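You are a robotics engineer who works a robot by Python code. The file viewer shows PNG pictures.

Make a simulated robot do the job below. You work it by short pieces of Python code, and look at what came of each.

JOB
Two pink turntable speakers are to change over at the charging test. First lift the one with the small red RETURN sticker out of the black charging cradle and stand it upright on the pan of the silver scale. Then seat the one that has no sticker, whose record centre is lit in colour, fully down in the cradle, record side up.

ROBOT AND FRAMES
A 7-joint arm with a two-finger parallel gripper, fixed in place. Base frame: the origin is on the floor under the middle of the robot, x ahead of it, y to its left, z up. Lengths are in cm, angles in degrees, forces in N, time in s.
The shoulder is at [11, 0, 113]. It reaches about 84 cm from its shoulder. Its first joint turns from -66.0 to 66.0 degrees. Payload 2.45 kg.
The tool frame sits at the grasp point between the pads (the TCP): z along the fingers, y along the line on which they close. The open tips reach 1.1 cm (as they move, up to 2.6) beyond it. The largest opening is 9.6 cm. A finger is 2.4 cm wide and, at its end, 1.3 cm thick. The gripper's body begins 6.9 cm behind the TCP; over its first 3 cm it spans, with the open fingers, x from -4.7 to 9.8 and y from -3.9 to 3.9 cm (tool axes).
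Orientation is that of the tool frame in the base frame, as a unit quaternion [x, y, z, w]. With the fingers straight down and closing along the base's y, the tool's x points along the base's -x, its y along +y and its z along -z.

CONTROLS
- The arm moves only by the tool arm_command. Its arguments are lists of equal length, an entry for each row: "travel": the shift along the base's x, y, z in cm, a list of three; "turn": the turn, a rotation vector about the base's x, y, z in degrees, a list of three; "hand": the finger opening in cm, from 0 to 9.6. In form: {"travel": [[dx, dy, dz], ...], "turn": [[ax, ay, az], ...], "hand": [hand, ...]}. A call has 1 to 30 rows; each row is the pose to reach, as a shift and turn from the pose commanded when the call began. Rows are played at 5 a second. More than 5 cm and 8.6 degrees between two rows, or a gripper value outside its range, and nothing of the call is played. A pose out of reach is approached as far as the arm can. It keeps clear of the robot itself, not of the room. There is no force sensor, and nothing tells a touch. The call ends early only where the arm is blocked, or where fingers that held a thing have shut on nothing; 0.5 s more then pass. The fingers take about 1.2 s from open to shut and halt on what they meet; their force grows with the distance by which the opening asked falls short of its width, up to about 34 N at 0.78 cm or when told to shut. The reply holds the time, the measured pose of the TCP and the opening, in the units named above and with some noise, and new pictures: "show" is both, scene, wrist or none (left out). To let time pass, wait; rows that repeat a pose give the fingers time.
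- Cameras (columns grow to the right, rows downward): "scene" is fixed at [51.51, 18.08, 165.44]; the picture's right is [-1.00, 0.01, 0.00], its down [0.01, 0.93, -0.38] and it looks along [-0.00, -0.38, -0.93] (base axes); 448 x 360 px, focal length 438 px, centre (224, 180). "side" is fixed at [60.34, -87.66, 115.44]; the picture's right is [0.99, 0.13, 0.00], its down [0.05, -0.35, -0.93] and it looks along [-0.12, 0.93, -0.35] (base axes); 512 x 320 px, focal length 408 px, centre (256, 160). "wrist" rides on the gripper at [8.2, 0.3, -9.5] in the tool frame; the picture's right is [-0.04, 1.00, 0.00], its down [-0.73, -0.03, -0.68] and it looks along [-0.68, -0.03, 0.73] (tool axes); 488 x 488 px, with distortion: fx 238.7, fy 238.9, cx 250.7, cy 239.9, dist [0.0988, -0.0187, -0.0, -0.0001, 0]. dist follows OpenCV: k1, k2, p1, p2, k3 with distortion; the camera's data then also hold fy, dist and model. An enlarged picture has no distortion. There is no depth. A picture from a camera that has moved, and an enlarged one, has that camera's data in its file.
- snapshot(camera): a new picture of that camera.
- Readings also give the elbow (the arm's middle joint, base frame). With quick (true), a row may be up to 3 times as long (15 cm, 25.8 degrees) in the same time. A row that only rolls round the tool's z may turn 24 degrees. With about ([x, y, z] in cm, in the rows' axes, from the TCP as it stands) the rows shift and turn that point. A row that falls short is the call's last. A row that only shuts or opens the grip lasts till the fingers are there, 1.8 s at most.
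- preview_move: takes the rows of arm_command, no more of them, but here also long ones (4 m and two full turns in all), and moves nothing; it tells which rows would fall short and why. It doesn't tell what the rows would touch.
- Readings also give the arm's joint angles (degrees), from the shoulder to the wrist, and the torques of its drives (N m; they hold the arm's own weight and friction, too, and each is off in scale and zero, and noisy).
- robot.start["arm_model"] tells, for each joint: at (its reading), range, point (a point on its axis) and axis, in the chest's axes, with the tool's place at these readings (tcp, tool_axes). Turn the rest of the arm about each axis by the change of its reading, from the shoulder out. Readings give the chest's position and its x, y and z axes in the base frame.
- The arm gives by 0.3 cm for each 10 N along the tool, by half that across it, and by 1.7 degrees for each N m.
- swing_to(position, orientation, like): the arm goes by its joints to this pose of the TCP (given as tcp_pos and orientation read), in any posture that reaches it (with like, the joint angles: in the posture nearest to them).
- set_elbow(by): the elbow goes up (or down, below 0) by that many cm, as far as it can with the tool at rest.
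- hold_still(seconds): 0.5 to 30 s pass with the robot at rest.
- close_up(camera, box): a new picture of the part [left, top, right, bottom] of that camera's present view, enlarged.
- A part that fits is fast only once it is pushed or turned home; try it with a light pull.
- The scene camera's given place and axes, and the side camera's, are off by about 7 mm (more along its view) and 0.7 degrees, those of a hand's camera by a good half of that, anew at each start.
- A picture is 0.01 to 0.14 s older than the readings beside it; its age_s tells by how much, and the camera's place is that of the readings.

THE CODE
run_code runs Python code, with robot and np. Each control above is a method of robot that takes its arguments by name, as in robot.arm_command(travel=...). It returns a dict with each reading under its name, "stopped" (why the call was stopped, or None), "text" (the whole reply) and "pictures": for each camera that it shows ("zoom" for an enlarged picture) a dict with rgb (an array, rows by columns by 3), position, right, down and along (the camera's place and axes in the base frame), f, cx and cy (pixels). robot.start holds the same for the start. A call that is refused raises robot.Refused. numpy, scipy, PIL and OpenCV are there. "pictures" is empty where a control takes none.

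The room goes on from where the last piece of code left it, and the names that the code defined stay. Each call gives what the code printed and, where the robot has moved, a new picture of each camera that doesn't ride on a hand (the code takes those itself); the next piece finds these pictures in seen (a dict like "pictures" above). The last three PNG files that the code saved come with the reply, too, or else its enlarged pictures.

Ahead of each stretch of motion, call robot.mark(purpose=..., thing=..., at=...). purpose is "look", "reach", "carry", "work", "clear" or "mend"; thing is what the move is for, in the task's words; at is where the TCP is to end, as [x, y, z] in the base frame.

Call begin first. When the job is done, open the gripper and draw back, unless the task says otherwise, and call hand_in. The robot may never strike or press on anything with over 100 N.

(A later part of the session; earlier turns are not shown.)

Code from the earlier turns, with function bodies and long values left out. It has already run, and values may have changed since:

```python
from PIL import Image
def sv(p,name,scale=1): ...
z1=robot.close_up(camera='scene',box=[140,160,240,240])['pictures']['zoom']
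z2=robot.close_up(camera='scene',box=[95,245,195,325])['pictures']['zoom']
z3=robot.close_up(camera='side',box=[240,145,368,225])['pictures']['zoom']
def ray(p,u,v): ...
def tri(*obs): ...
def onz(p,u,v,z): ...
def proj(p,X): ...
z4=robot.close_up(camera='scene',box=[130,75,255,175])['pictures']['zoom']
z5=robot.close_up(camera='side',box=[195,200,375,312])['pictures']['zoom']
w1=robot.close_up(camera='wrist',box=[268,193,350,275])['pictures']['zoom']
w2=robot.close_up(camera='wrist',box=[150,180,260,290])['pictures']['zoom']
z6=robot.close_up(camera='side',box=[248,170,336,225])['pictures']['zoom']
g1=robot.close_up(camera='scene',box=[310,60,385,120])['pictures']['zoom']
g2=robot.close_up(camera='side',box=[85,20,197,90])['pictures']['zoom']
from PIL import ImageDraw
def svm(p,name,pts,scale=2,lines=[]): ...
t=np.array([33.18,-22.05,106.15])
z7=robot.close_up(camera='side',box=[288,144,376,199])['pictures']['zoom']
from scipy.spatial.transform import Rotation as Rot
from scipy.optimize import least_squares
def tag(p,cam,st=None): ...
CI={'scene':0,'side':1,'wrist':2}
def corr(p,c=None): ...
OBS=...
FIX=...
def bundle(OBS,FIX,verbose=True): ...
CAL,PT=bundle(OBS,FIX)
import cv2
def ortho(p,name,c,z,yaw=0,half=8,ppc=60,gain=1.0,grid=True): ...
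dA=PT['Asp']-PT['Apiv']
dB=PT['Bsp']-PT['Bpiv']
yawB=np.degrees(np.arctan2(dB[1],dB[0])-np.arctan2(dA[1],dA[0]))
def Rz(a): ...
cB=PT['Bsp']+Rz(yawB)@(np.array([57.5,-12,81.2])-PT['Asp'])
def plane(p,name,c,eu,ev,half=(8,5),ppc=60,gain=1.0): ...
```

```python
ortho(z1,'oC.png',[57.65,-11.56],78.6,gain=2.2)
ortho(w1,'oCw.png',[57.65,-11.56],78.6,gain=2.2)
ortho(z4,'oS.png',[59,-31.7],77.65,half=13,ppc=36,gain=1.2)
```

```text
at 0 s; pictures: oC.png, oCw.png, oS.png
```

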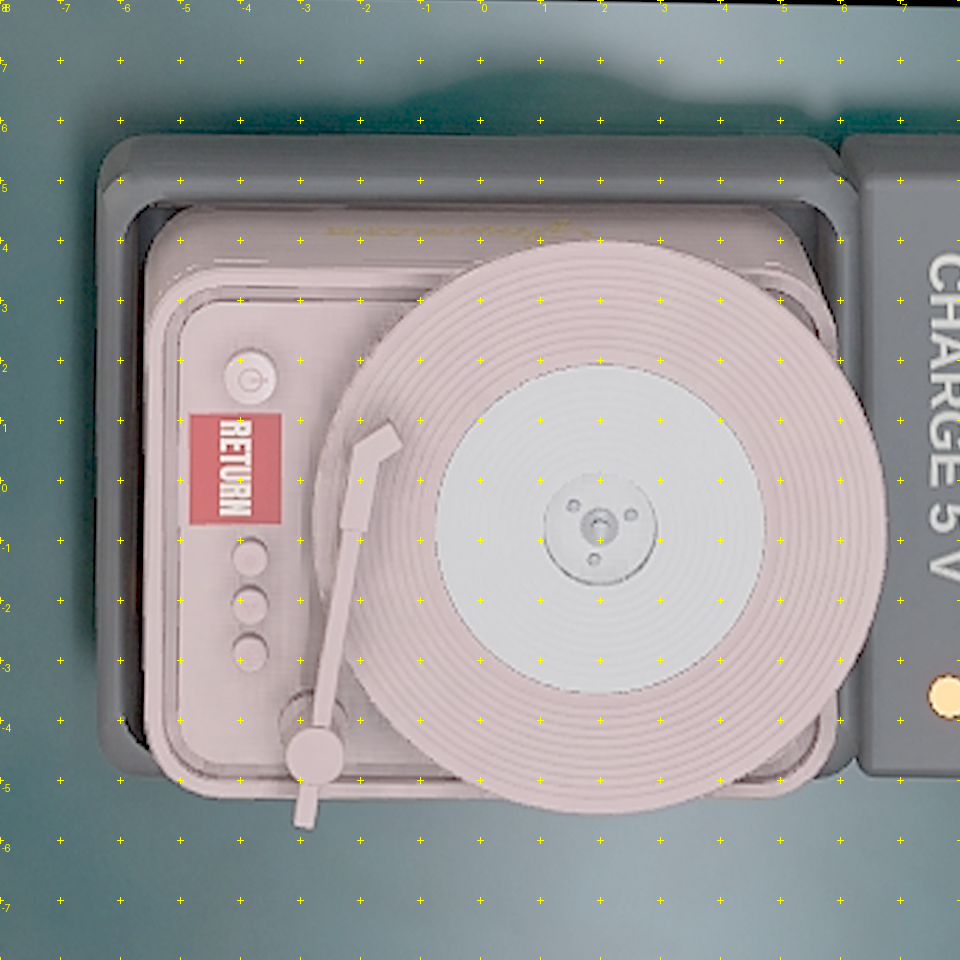

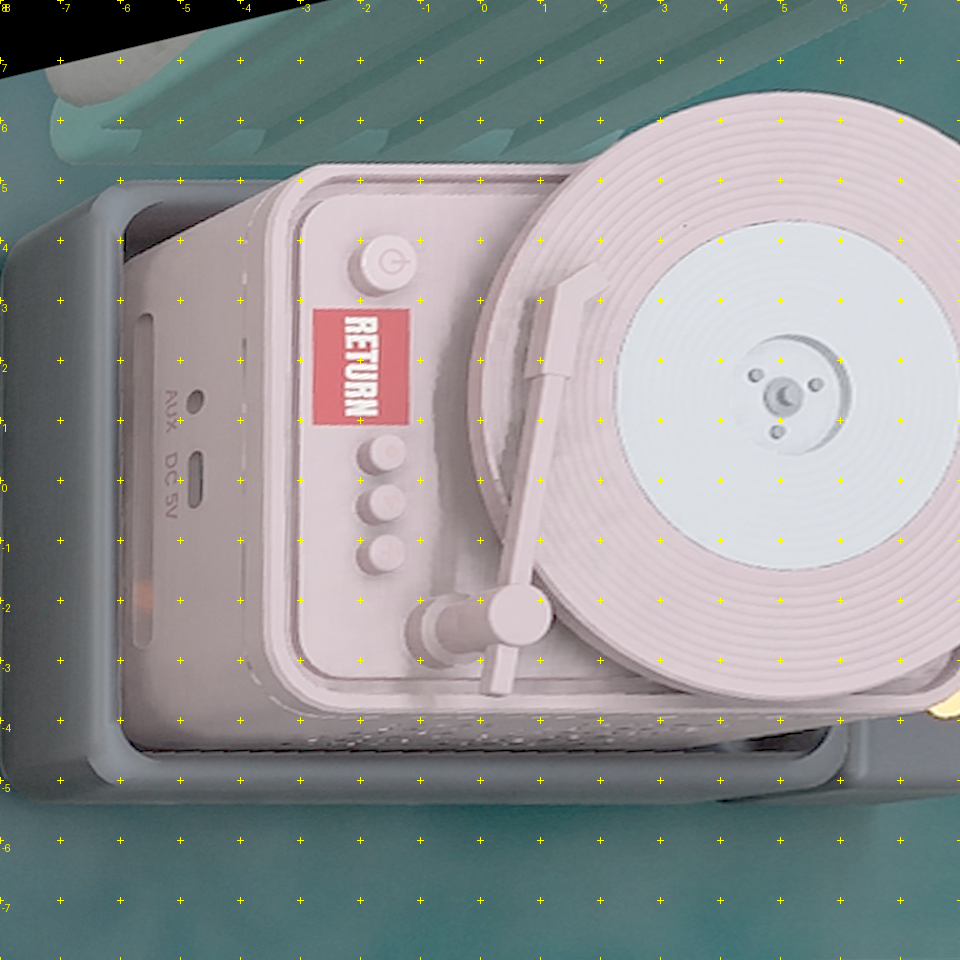

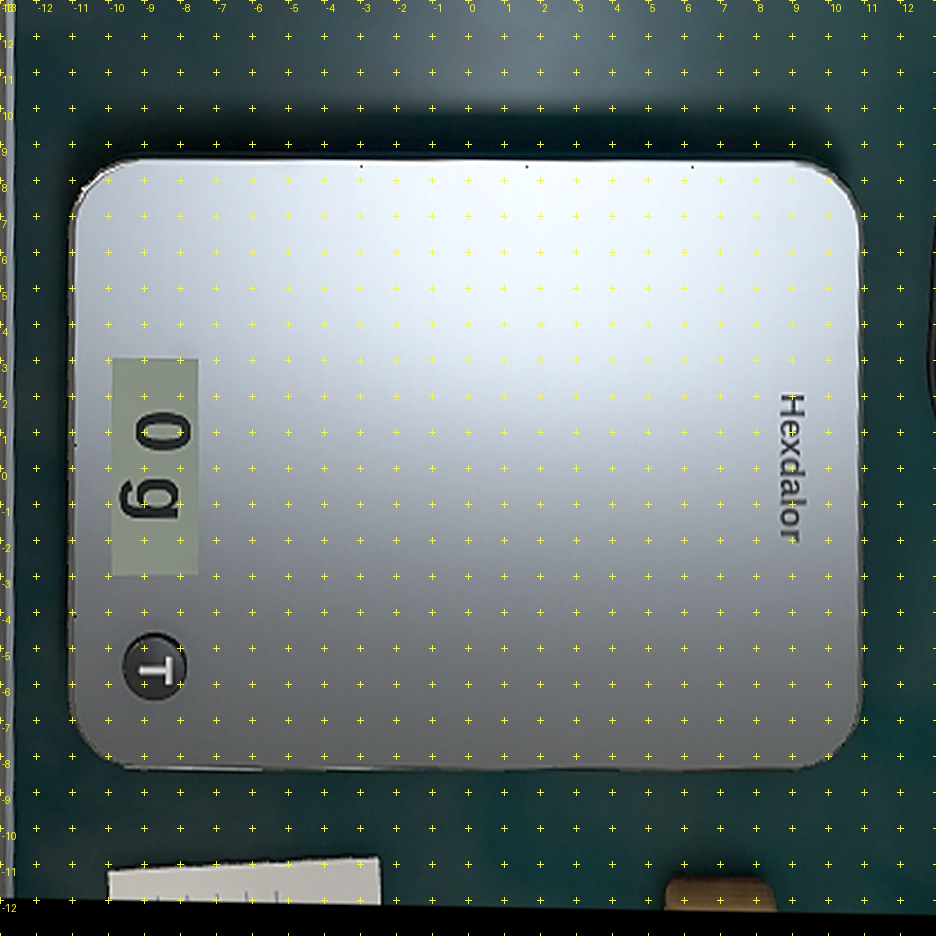

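```python
CMD={'p':np.array([33.19,-22.08,106.11]),'R':Rot.identity()}   # R: turn from the start orientation
def plan(pts,R1=None,vmax=3.6,wmax=7.0,nmin=3,blend=0,rwin=(0,1)):
    P=[CMD['p']]+[np.array(p,float) for p in pts]
    path=[P[0]]
    for i in range(1,len(P)-1):
        a,b,c=P[i-1],P[i],P[i+1]
        la,lc=np.linalg.norm(a-b),np.linalg.norm(c-b)
        ra=min(blend,la*(0.5 if i>1 else 0.6));rc=min(blend,lc*(0.5 if i<len(P)-2 else 0.6))
        s,e=b+(a-b)/la*ra,b+(c-b)/lc*rc
        for u in np.linspace(0,1,15): path.append((1-u)**2*s+2*u*(1-u)*b+u*u*e)
    path.append(P[-1]);path=np.array(path)
    S=np.r_[0,np.cumsum(np.linalg.norm(np.diff(path,axis=0),axis=1)+1e-9)]
    R1=CMD['R'] if R1 is None else R1
    rv=(R1*CMD['R'].inv()).as_rotvec(degrees=True)
    for n in range(nmin,31):
        u=np.arange(1,n+1)/n;s=(1-np.cos(np.pi*u))/2
        T=np.stack([np.interp(s*S[-1],S,path[:,k]) for k in range(3)],1)-CMD['p']
        ur=np.clip((u-rwin[0])/(rwin[1]-rwin[0]),0,1);W=((1-np.cos(np.pi*ur))/2)[:,None]*rv
        if np.linalg.norm(np.diff(np.r_[[[0,0,0]],T],axis=0),axis=1).max()<=vmax and np.linalg.norm(np.diff(np.r_[[[0,0,0]],W],axis=0),axis=1).max()<=wmax: break
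    return T,W,P[-1],R1
def go(pts,hand,R1=None,**kw):
    global last
    T,W,p1,R1=plan(pts,R1,**kw)
    H=[hand]*len(T) if np.isscalar(hand) else list(np.linspace(hand[0],hand[1],len(T)+1)[1:])
    last=robot.arm_command(travel=T.tolist(),turn=W.tolist(),hand=H)
    CMD['p']=p1;CMD['R']=R1
    print(len(T),'rows; stopped:',last['stopped']);print(last['text'])
    return last
def wz(box): return tag(robot.close_up(camera='wrist',box=box)['pictures']['zoom'],'wrist',last)
def fz(cam,X,wd):
    base=robot.start['pictures'][cam];base['cam']=cam
    u,v=proj(corr(base),X);h=wd*base['rgb'].shape[0]/base['rgb'].shape[1]
    return tag(robot.close_up(camera=cam,box=[int(u-wd/2),int(v-h/2),int(u-wd/2)+wd,int(v-h/2)+int(round(h))])['pictures']['zoom'],cam)
robot.mark(purpose='reach',thing='speaker with the RETURN sticker',at=[55.45,-11.56,80.7])
go([[55.45,-11.56,93],[55.45,-11.56,85.5]],9.6,blend=8)
w3=tag(robot.snapshot(camera='wrist')['pictures']['wrist'],'wrist',last);sv(w3,'w3.png',2)
s3=fz('side',[56,-11.56,83],112);sv(s3,'s3.png',2)
c3=fz('scene',[56,-11.56,83],100);sv(c3,'c3.png',2)
```

```text
15 rows; stopped: None
time_s: 3.4
tcp_pos: [55.38, -11.71, 85.59]
orientation: [0.0, 1.0, 0.001, 0.001]
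finger_gap: 9.59
joint angles: [16.8, 52.4, 2.9, 94.4, -4.1, 33.4, -11.5]
joint torques: [0.09, -9.64, 1.07, -3.13, -0.02, -0.17, 0.01]
elbow: [37.26, -7.42, 130.75]
joints allow a turn about the tool's z of: [230.0, -200.0]
chest position: [10.97, -0.0, 113.02]
chest axes: [[1.0, 0.0, 0.0], [0.0, 1.0, 0.0], [0.0, 0.0, 1.0]]
at 3 s; pictures: scene, side, w3.png, s3.png, c3.png
```

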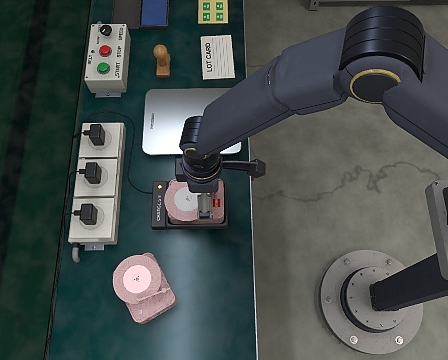

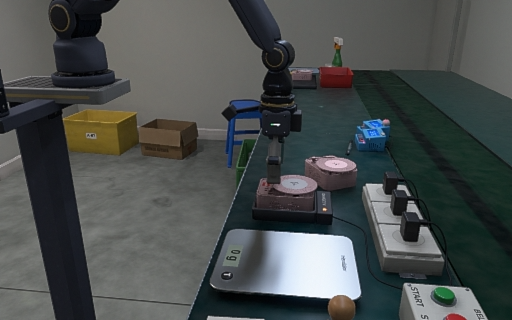

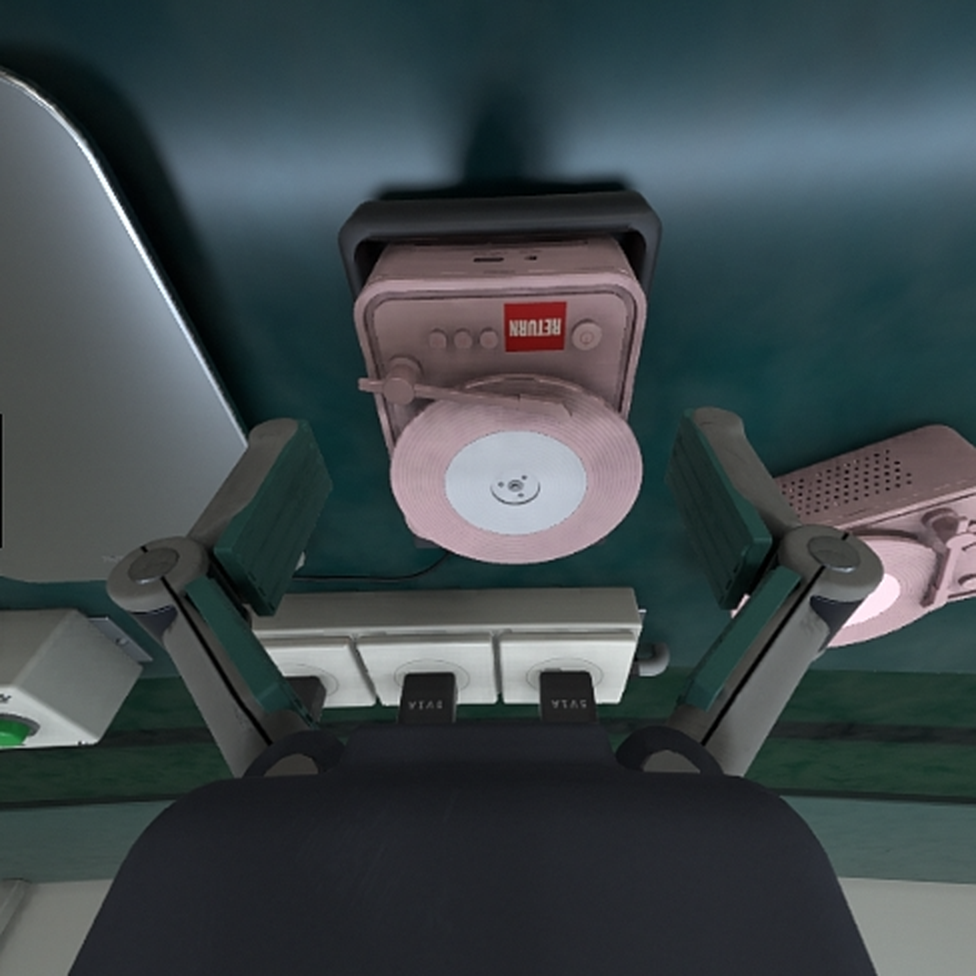

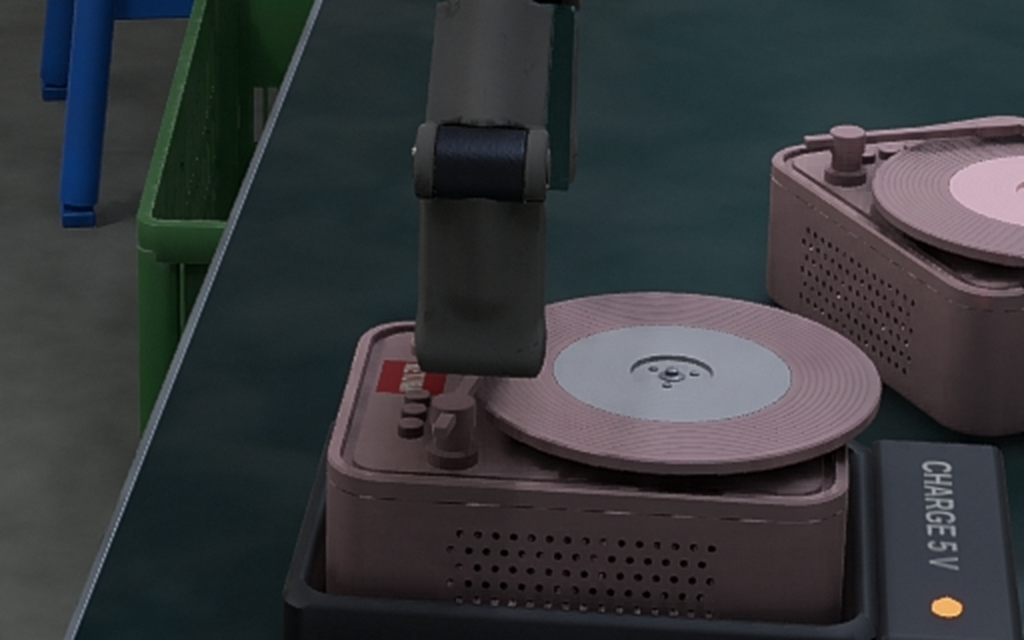

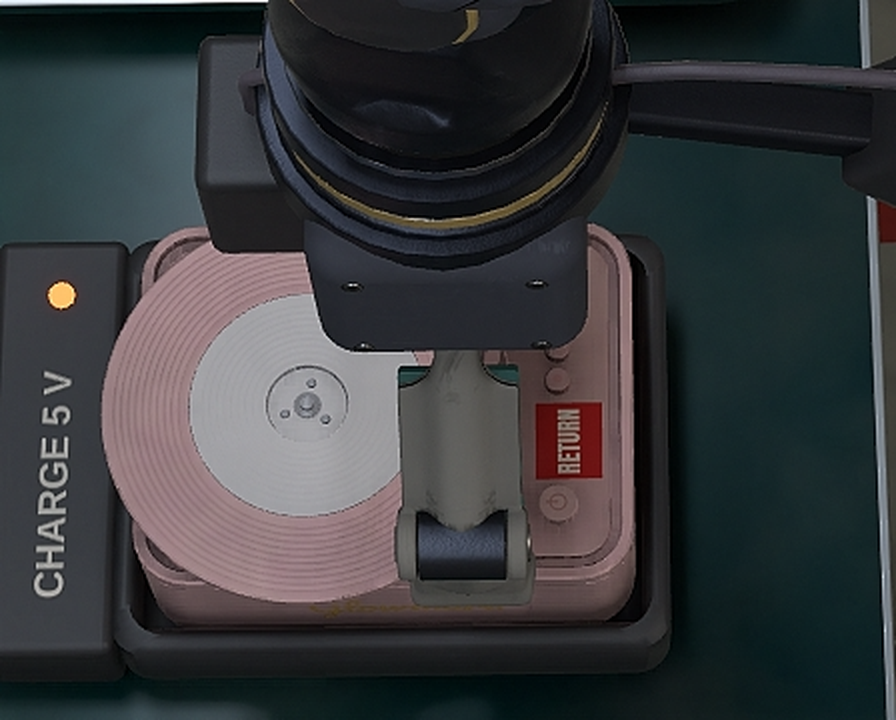

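```python
r=robot.close_up(camera='wrist',box=[145,85,355,295]);print(r['text'],r.keys())
w4=tag(r['pictures']['zoom'],'wrist',last)
w5=wz([378,205,488,325]);
print(w3['position'],w4['position'],w5['position'])
sv(w4,'w4.png',2);sv(w5,'w5.png',2)
for n in PT:
    print(n,proj(corr(w4),PT[n])*2,proj(corr(w5),PT[n])*2)
```

```text
2.37 times; it has an f, cx and cy of its own dict_keys(['stopped', 'text', '2.37 times; it has an f, cx and cy of its own', 'pictures'])
[ 47.06 -11.54  94.84] [ 47.06 -11.54  94.84] [ 47.06 -11.54  94.84]
Asp [532.103 742.74 ] [-887.086  338.198]
Apiv [257.462 521.496] [-1373.245   -53.438]
Apow [701.444 394.235] [-587.328 -278.709]
Ab1 [351.387 402.921] [-1206.983  -263.333]
Ab3 [472.892 399.653] [-991.901 -269.119]
led [345.937 842.535] [-1216.63   514.85]
st1 [511.782 426.155] [-923.058 -222.205]
st2 [508.826 316.039] [-928.292 -417.127]
st3 [654.836 311.12 ] [-669.831 -425.835]
st4 [649.216 422.726] [-679.78  -228.275]
l1 [-1122.138   180.022] [-3815.348  -657.899]
l2 [-1304.864   -14.536] [-4138.801 -1002.296]
l3 [-852.837  -33.916] [-3338.644 -1036.602]
l4 [-714.036  164.978] [-3092.944  -684.53 ]
Bsp [1251.169  998.635] [385.77  791.172]
Bpiv [1513.581  860.731] [850.279 547.06 ]
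at 3 s; pictures: w4.png, w5.png
```

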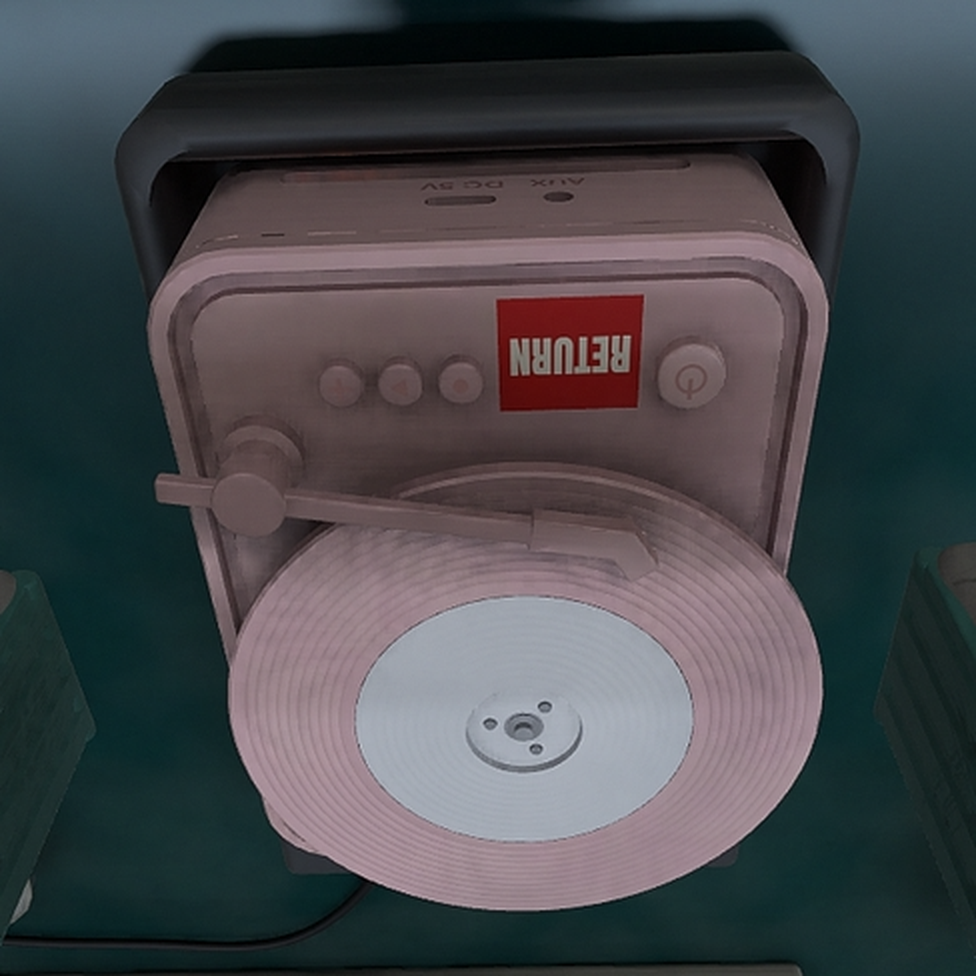

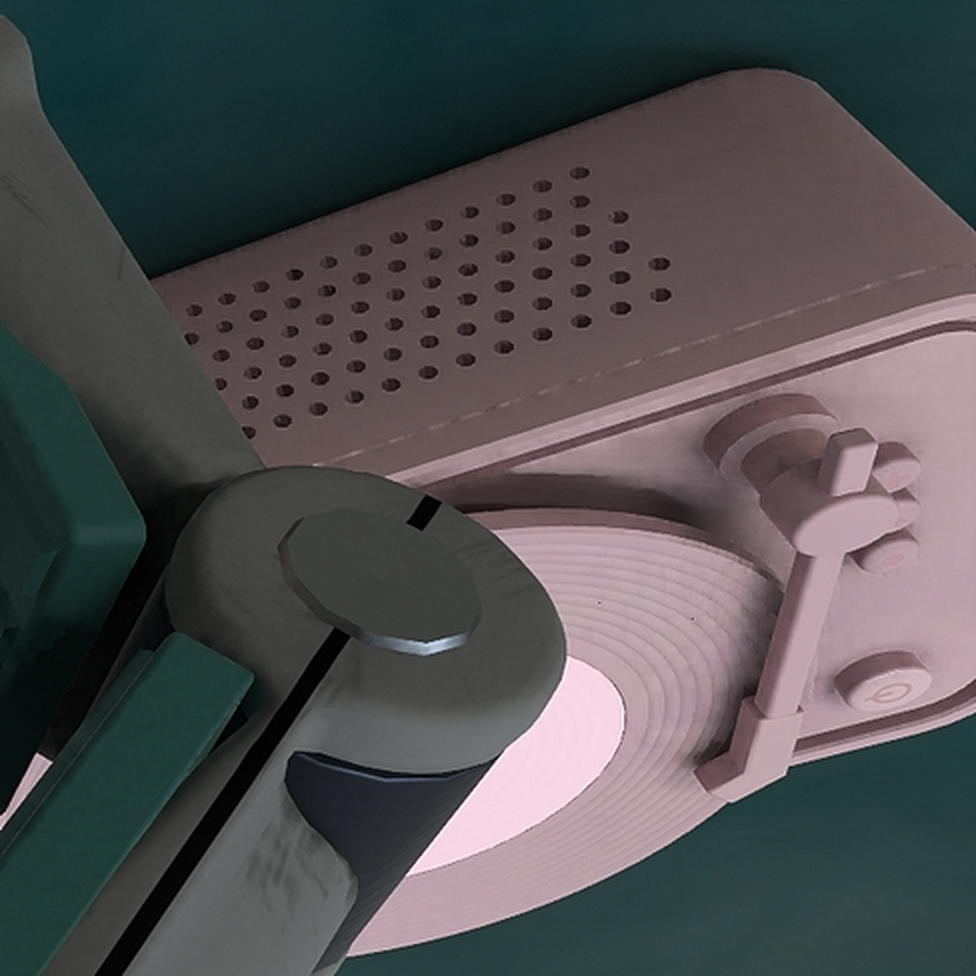

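```python
for i in range(3):
    r=robot.snapshot(camera='wrist');print(r['text'],r['pictures']['wrist']['position'],r['pictures']['wrist']['along'])
print(robot.preview_move(travel=[[0,0,0]],turn=[[0,0,0]],hand=[9.6])['text'])
f1=wz([85,200,205,320]);f2=wz([295,195,415,315])
tc=np.array(last['tcp_pos'])
pts=[tc+[dx,dy,dz] for dx in(-1.2,1.2) for dy in (-4.8,4.8) for dz in (-1.1,3.1)]
svm(corr(f1),'f1.png',pts);svm(corr(f2),'f2.png',pts)
```

```text
taken [ 47.06 -11.54  94.84] [ 0.678 -0.026 -0.734]
taken [ 47.06 -11.54  94.84] [ 0.678 -0.026 -0.734]
taken [ 47.06 -11.54  94.84] [ 0.678 -0.026 -0.734]
every row is in reach
at 3 s; pictures: scene, side, f1.png, f2.png
```

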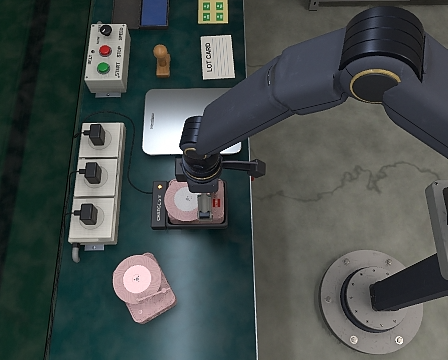

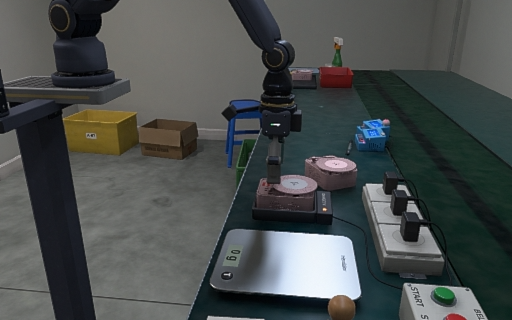

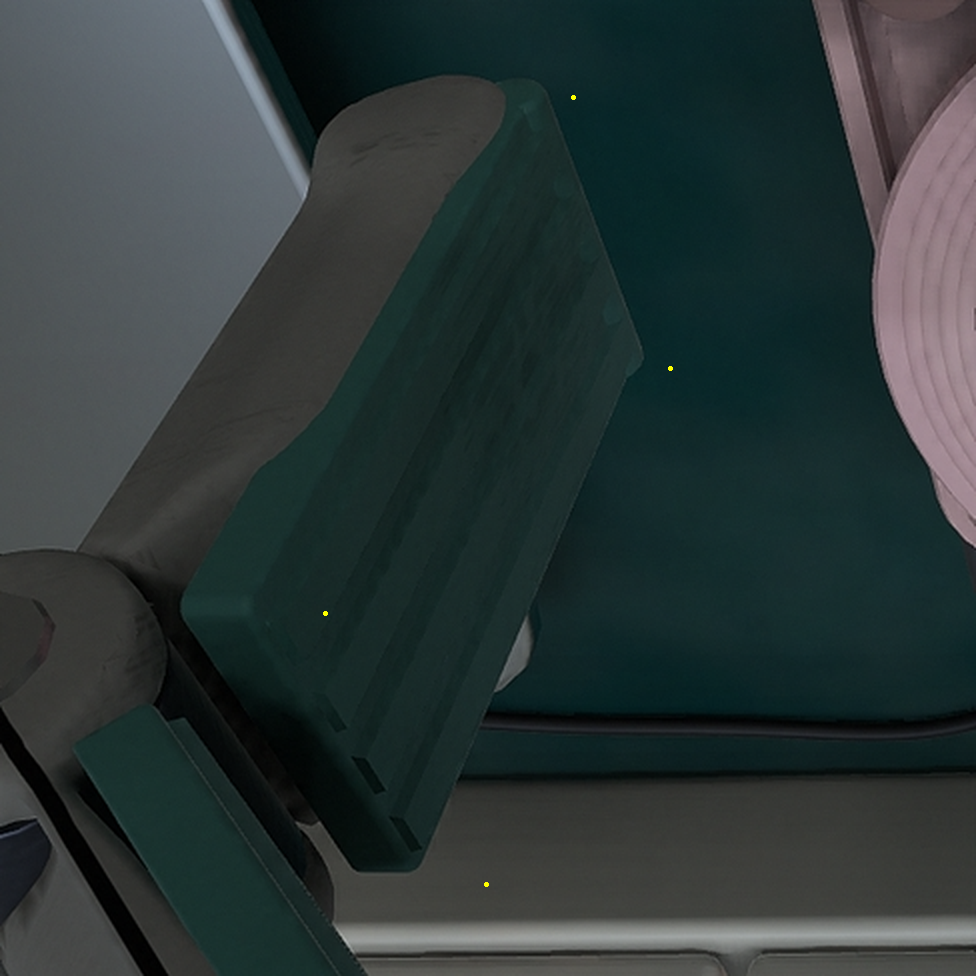

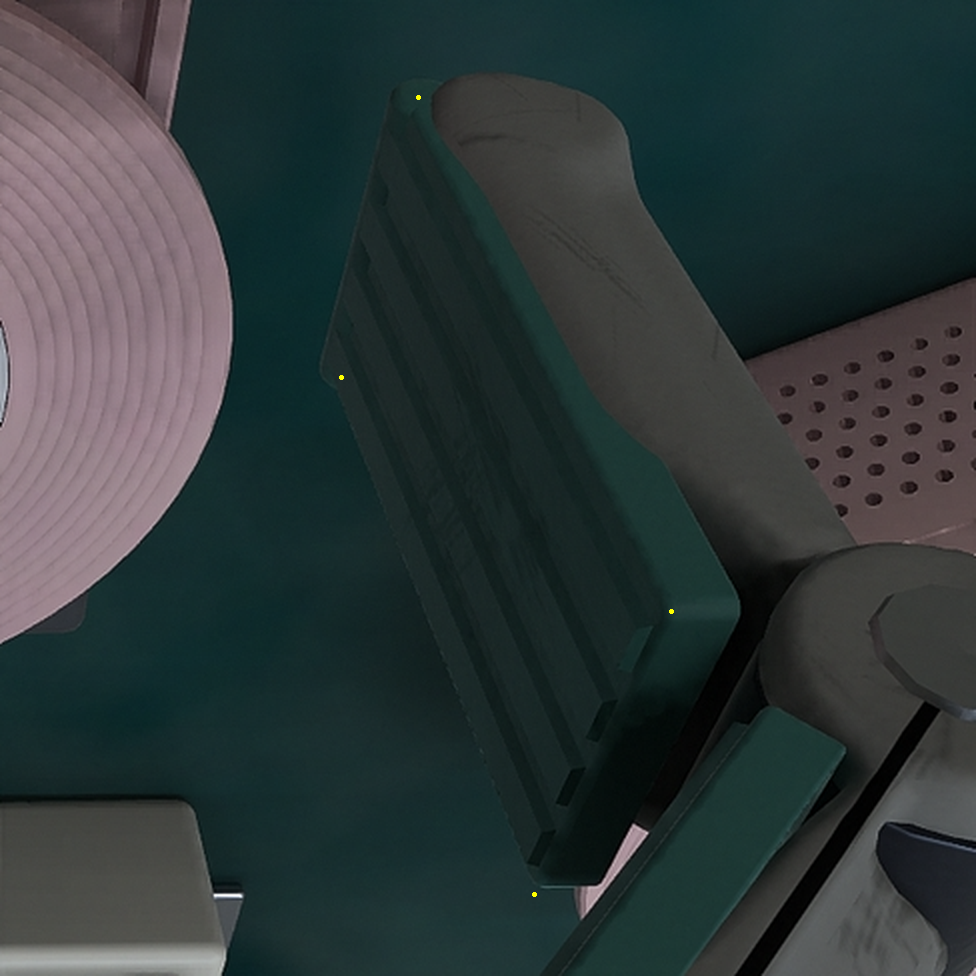

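```python
OFF=np.array([8.32,0.14,-9.38])
def tcpc(p): return p['position']-p['Rt']@OFF
for n,uv in {'Asp':(523,728),'Apiv':(248,504),'Apow':(691,378),'Ab1':(340,386),'Ab3':(461,382),'st1':(501,411),'st2':(497,300),'st3':(644,294),'st4':(638,407)}.items(): OBS[n].append((w4,*uv))
OBS['Bpiv'].append((w5,845,523))
OBS['Bpow']=[(z2,405,601),(w5,889,690)]
OBS['Bb3']=[(z2,531,527),(w5,891,556)]
tc=tcpc(w4);print(tc)
FIX+= [(f1,545,84,tc+[-1.2,-4.8,-1.1],0.07),(f1,646,362,tc+[1.2,-4.8,-1.1],0.07),(f2,394,86,tc+[-1.2,4.8,-1.1],0.07),(f2,318,373,tc+[1.2,4.8,-1.1],0.07),
       (s3,479,375,tc+[0,-5.8,-1.0],0.15),(c3,472,605,tc+[0,5.9,-0.9],0.15)]
CAL,PT=bundle(OBS,FIX)
ortho(w4,'oAw.png',[57.5,-11.5],PT['st1'][2],gain=1.5)
```

```text
[ 55.399 -11.661  85.476]
[[ 0.574 -0.012 -0.921  0.174 -0.093 -0.242]
 [ 0.318  0.347  0.089  0.105 -0.026 -0.517]
 [ 0.029  0.368  0.132  0.359  0.481 -0.296]] rms 0.31157831448438844 max 1.0448558145539342 fix [-0.162  0.208 -0.535  0.072  0.428 -0.005 -0.144  0.007  0.525  0.254
  0.473 -0.29  -0.291  0.168 -0.012 -0.346  0.152 -1.045 -0.243 -0.969]
Asp [ 59.164 -11.146  81.774] [0.068 0.042 0.086]
Apiv [ 54.612 -14.583  82.364] [0.06  0.043 0.084]
Apow [53.595 -8.941 81.295] [0.057 0.044 0.087]
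Ab1 [ 53.588 -13.384  81.26 ] [0.057 0.043 0.087]
Ab3 [ 53.601 -11.837  81.237] [0.057 0.043 0.087]
led [ 65.269 -15.136  78.422] [0.084 0.051 0.105]
st1 [ 54.093 -11.346  81.061] [0.064 0.043 0.103]
st2 [ 52.615 -11.352  81.039] [0.055 0.044 0.087]
st3 [52.604 -9.565 81.047] [0.055 0.045 0.087]
st4 [54.086 -9.553 81.079] [0.058 0.044 0.087]
l1 [ 51.333 -34.553  77.619] [0.089 0.075 0.125]
l2 [ 48.963 -34.571  77.605] [0.086 0.076 0.124]
l3 [ 48.949 -28.56   77.607] [0.075 0.066 0.112]
l4 [ 51.321 -28.546  77.638] [0.077 0.064 0.113]
Bsp [68.478  4.373 80.568] [0.094 0.082 0.109]
Bpiv [63.244  6.616 81.134] [0.083 0.079 0.096]
Bpow [67.654 10.309 80.015] [0.101 0.093 0.102]
Bb3 [65.108  8.865 80.032] [0.093 0.087 0.101]
at 3 s; pictures: oAw.png
```

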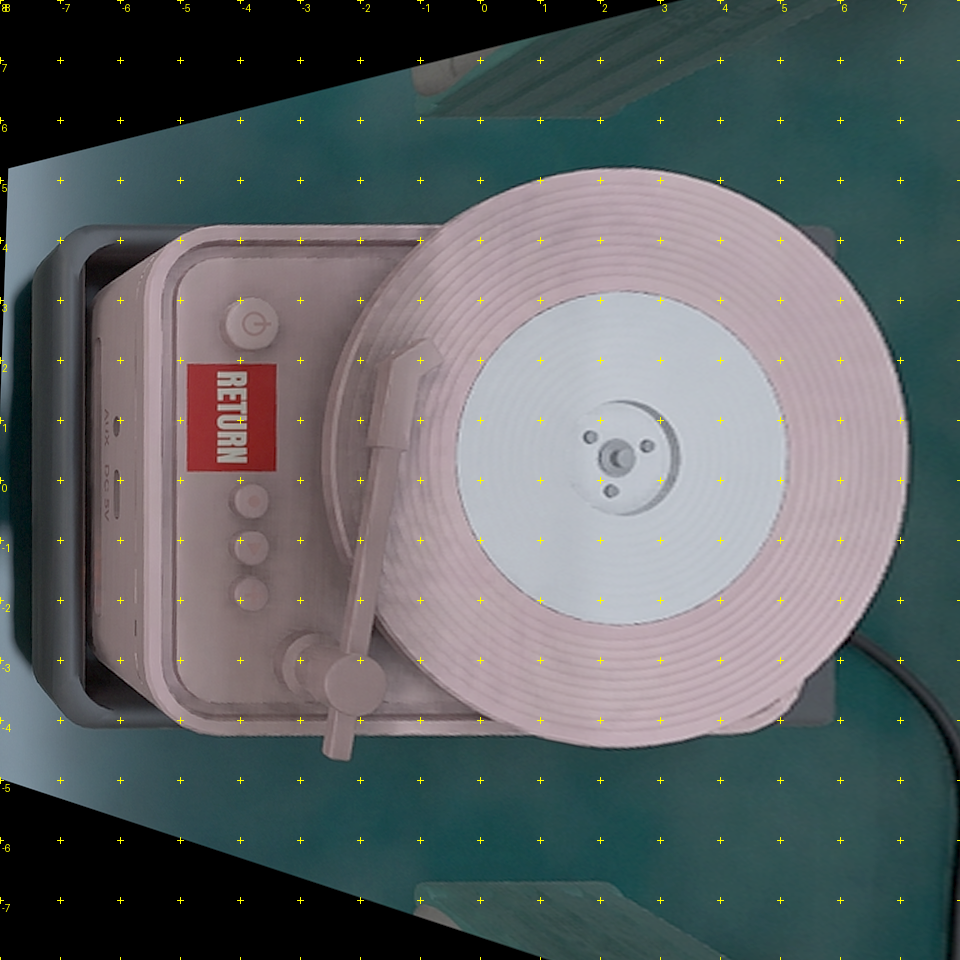

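```python
CMD['p']=np.array([55.41,-11.64,85.52])
robot.mark(purpose='reach',thing='speaker with the RETURN sticker',at=[55.25,-11.5,80.55])
go([[55.25,-11.5,83.2],[55.25,-11.5,80.55]],9.6,blend=1,vmax=1.6)
w6=wz([105,130,395,420]);sv(w6,'w6.png',2);print(tcpc(w6))
s4=fz('side',[56,-11.56,80],112);sv(s4,'s4.png',2)
c4=fz('scene',[56,-11.56,80],100);sv(c4,'c4.png',2)
```

```text
5 rows; stopped: None
time_s: 4.6
tcp_pos: [55.45, -11.4, 80.61]
orientation: [0.0, 1.0, 0.001, 0.001]
finger_gap: 9.59
joint angles: [16.1, 59.5, 2.4, 92.0, -4.3, 28.6, -11.0]
joint torques: [0.09, -10.18, 1.26, -2.78, 0.0, -0.17, 0.0]
elbow: [39.41, -7.86, 127.03]
joints allow a turn about the tool's z of: [230.0, -200.0]
chest position: [10.97, -0.0, 113.02]
chest axes: [[1.0, 0.0, 0.0], [0.0, 1.0, 0.0], [0.0, 0.0, 1.0]]
[ 55.469 -11.221  80.486]
at 5 s; pictures: scene, side, w6.png, s4.png, c4.png
```

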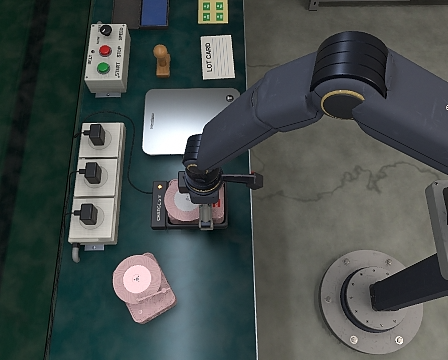

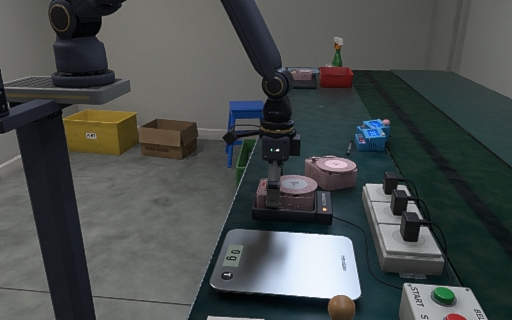

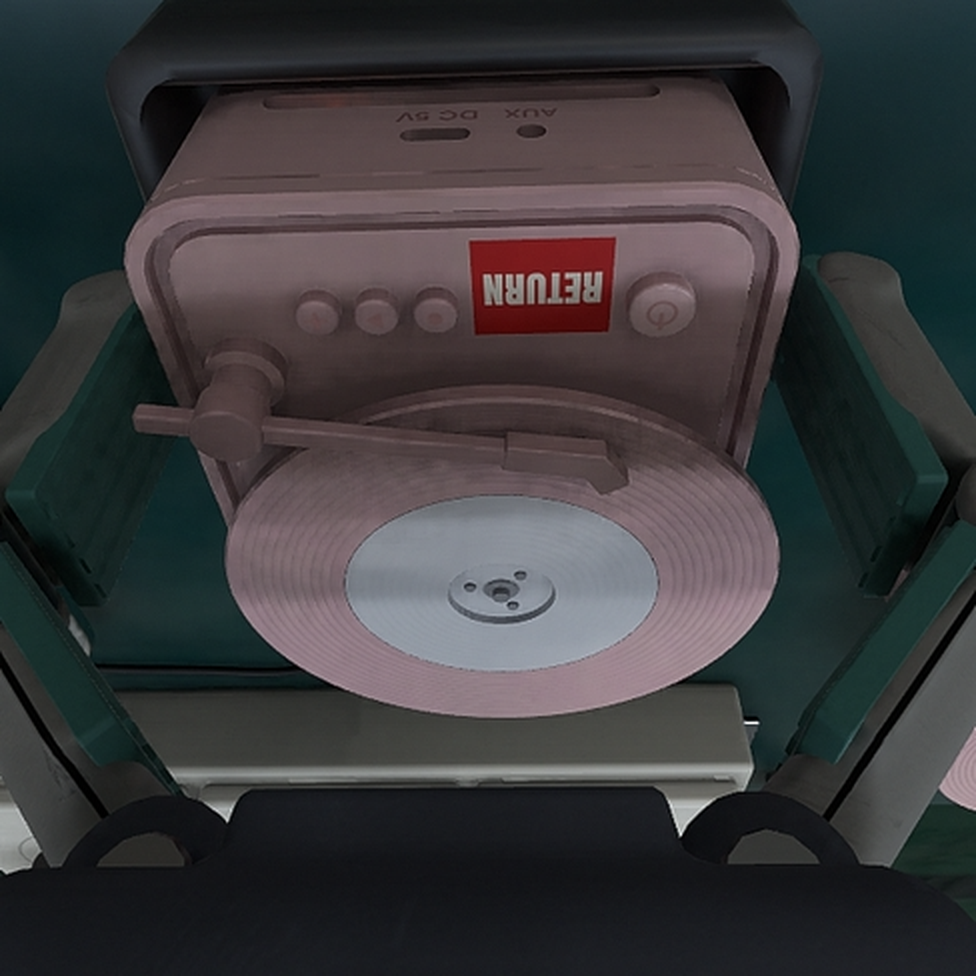

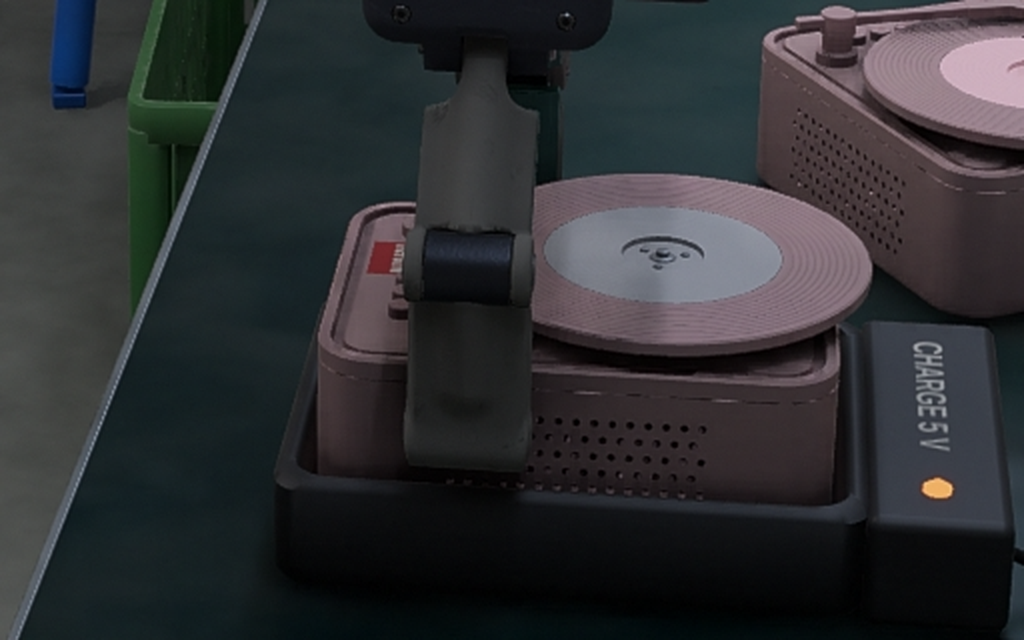

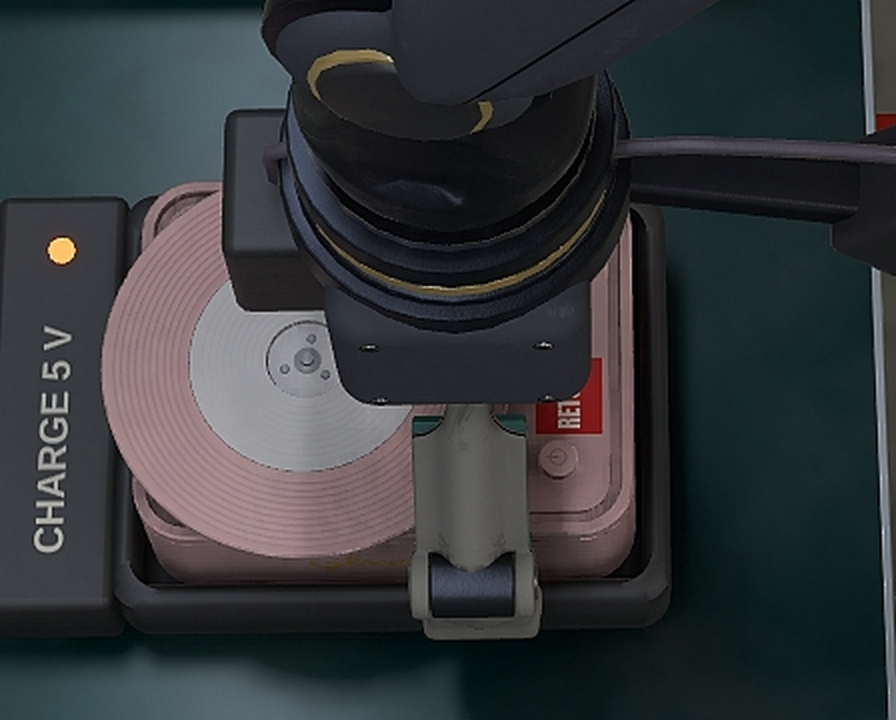

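```python
def locate(p,obs,srot=0.3):
    q0=corr(p);tc=tcpc(p)
    def mk(x):
        R=Rot.from_rotvec(x[3:],degrees=True).as_matrix();q=dict(q0)
        q['position']=tc+x[:3]+R@(q0['position']-tc)
        for a in('right','down','along'): q[a]=R@q0[a]
        return q
    def res(x):
        q=mk(x);return np.r_[np.concatenate([(proj(q,X)*2-[u,v])/1.5 for X,u,v in obs]),x[3:]/srot]
    s=least_squares(res,np.zeros(6));print('tcp',tc+s.x[:3],'rot',s.x[3:],'rms',np.sqrt(np.mean(s.fun[:-3]**2)))
    return tc+s.x[:3],s.x[3:]
locate(w6,[(PT['Asp'],501,593),(PT['Apiv'],227,436),(PT['Apow'],661,311),(PT['st1'],475,334),(PT['st2'],469,241),(PT['st3'],616,237),(PT['st4'],609,332)])
```

```text
tcp [ 55.314 -11.353  80.521] rot [ 0.046  0.128 -0.102] rms 0.46229656464813285
at 5 s; pictures: none, as the robot has not moved
```

```python
CMD['p']=np.array([55.31,-11.37,80.53])
last=robot.arm_command(travel=[[-0.04,-0.12,0]]*4,turn=[[0,0,0]]*4,hand=[7.5]*4);print(last['text'])
CMD['p']=CMD['p']+[-0.04,-0.12,0]
w7=wz([105,130,395,420]);sv(w7,'w7.png',2);print(tcpc(w7))
s5=fz('side',[56,-11.56,80],112);sv(s5,'s5.png',2)
```

```text
time_s: 5.5
tcp_pos: [55.37, -11.46, 80.49]
orientation: [0.0, 1.0, 0.001, 0.001]
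finger_gap: 8.5
joint angles: [16.3, 59.5, 2.4, 92.0, -4.4, 28.6, -11.2]
joint torques: [0.66, -9.91, 1.09, -3.09, -0.05, -0.21, 0.0]
elbow: [38.71, -8.06, 127.1]
joints allow a turn about the tool's z of: [230.0, -200.0]
chest position: [10.97, -0.0, 113.02]
chest axes: [[1.0, 0.0, 0.0], [0.0, 1.0, 0.0], [0.0, 0.0, 1.0]]
[ 55.459 -11.391  80.766]
at 6 s; pictures: scene, side, w7.png, s5.png
```

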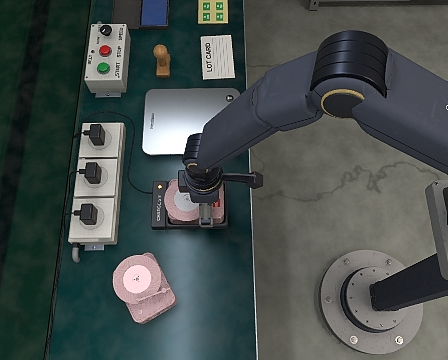

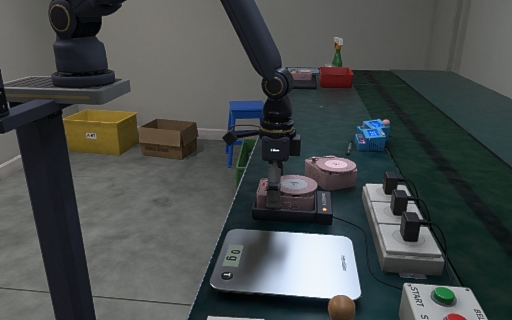

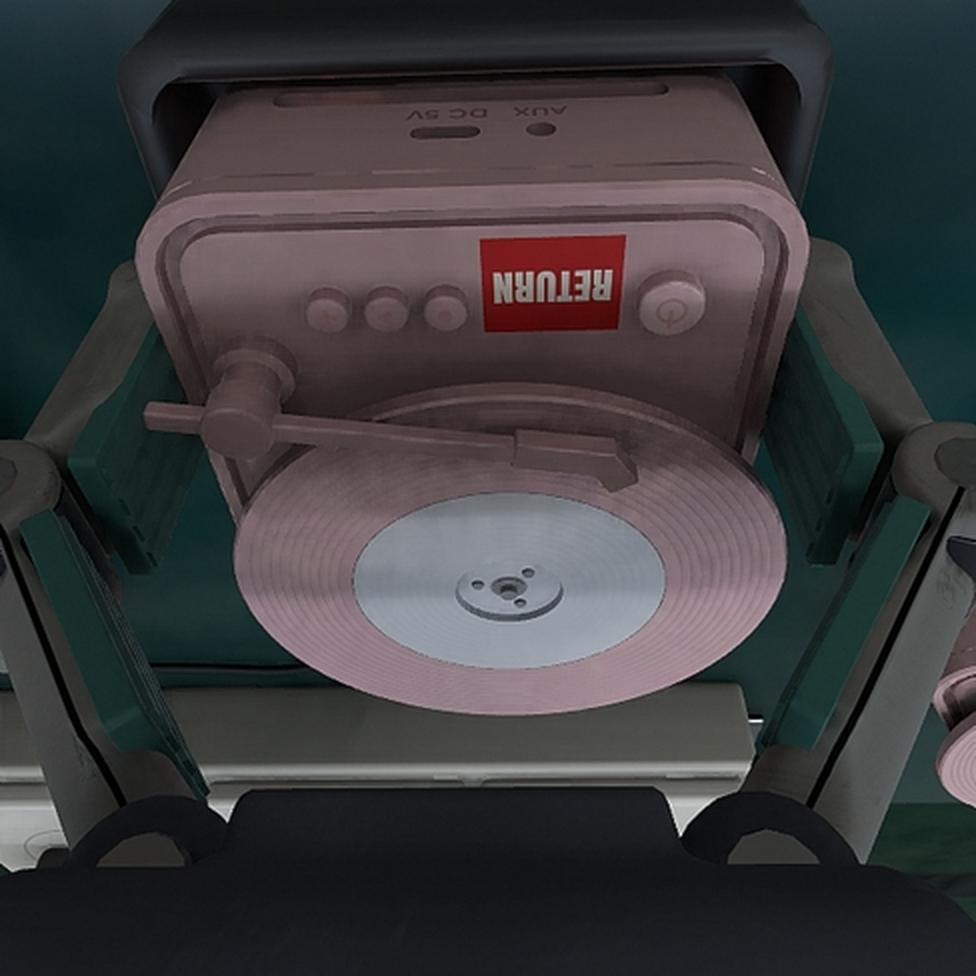

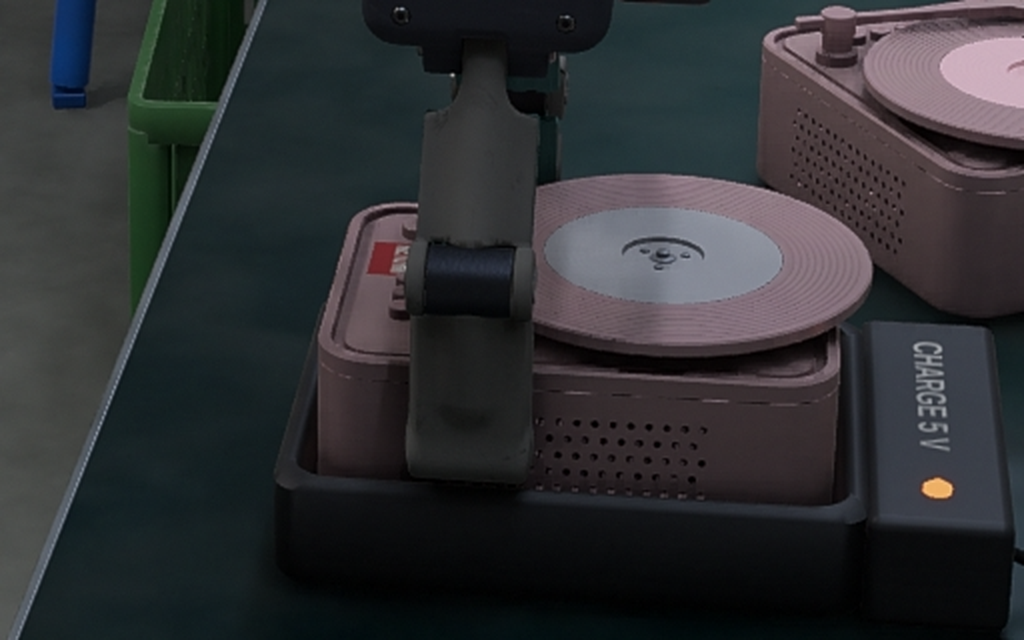

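```python
gA=CMD['p'].copy()
robot.mark(purpose='carry',thing='speaker with the RETURN sticker',at=[57.65,-31.5,81.1])
go([gA+[0,0,7],[57.65,-31.5,87.5],[57.65,-31.5,82.1]],7.5,blend=3.5,vmax=2.8)
w8=wz([105,130,395,420]);sv(w8,'w8.png',2);print(tcpc(w8))
s6=fz('side',[57,-31.5,80],144);sv(s6,'s6.png',2)
```

```text
17 rows; stopped: None
time_s: 9.2
tcp_pos: [57.57, -31.63, 82.04]
orientation: [0.0, 1.0, 0.001, 0.0]
finger_gap: 8.5
joint angles: [35.9, 72.0, 4.0, 57.4, -5.0, 50.9, -31.5]
joint torques: [0.37, -12.64, 1.31, -5.0, 0.02, -0.19, -0.02]
elbow: [36.2, -18.09, 120.63]
joints allow a turn about the tool's z of: [230.0, -160.0]
chest position: [10.97, -0.0, 113.02]
chest axes: [[1.0, 0.0, 0.0], [0.0, 1.0, 0.0], [0.0, 0.0, 1.0]]
[ 57.74  -31.301  82.14 ]
at 9 s; pictures: scene, side, w8.png, s6.png
```

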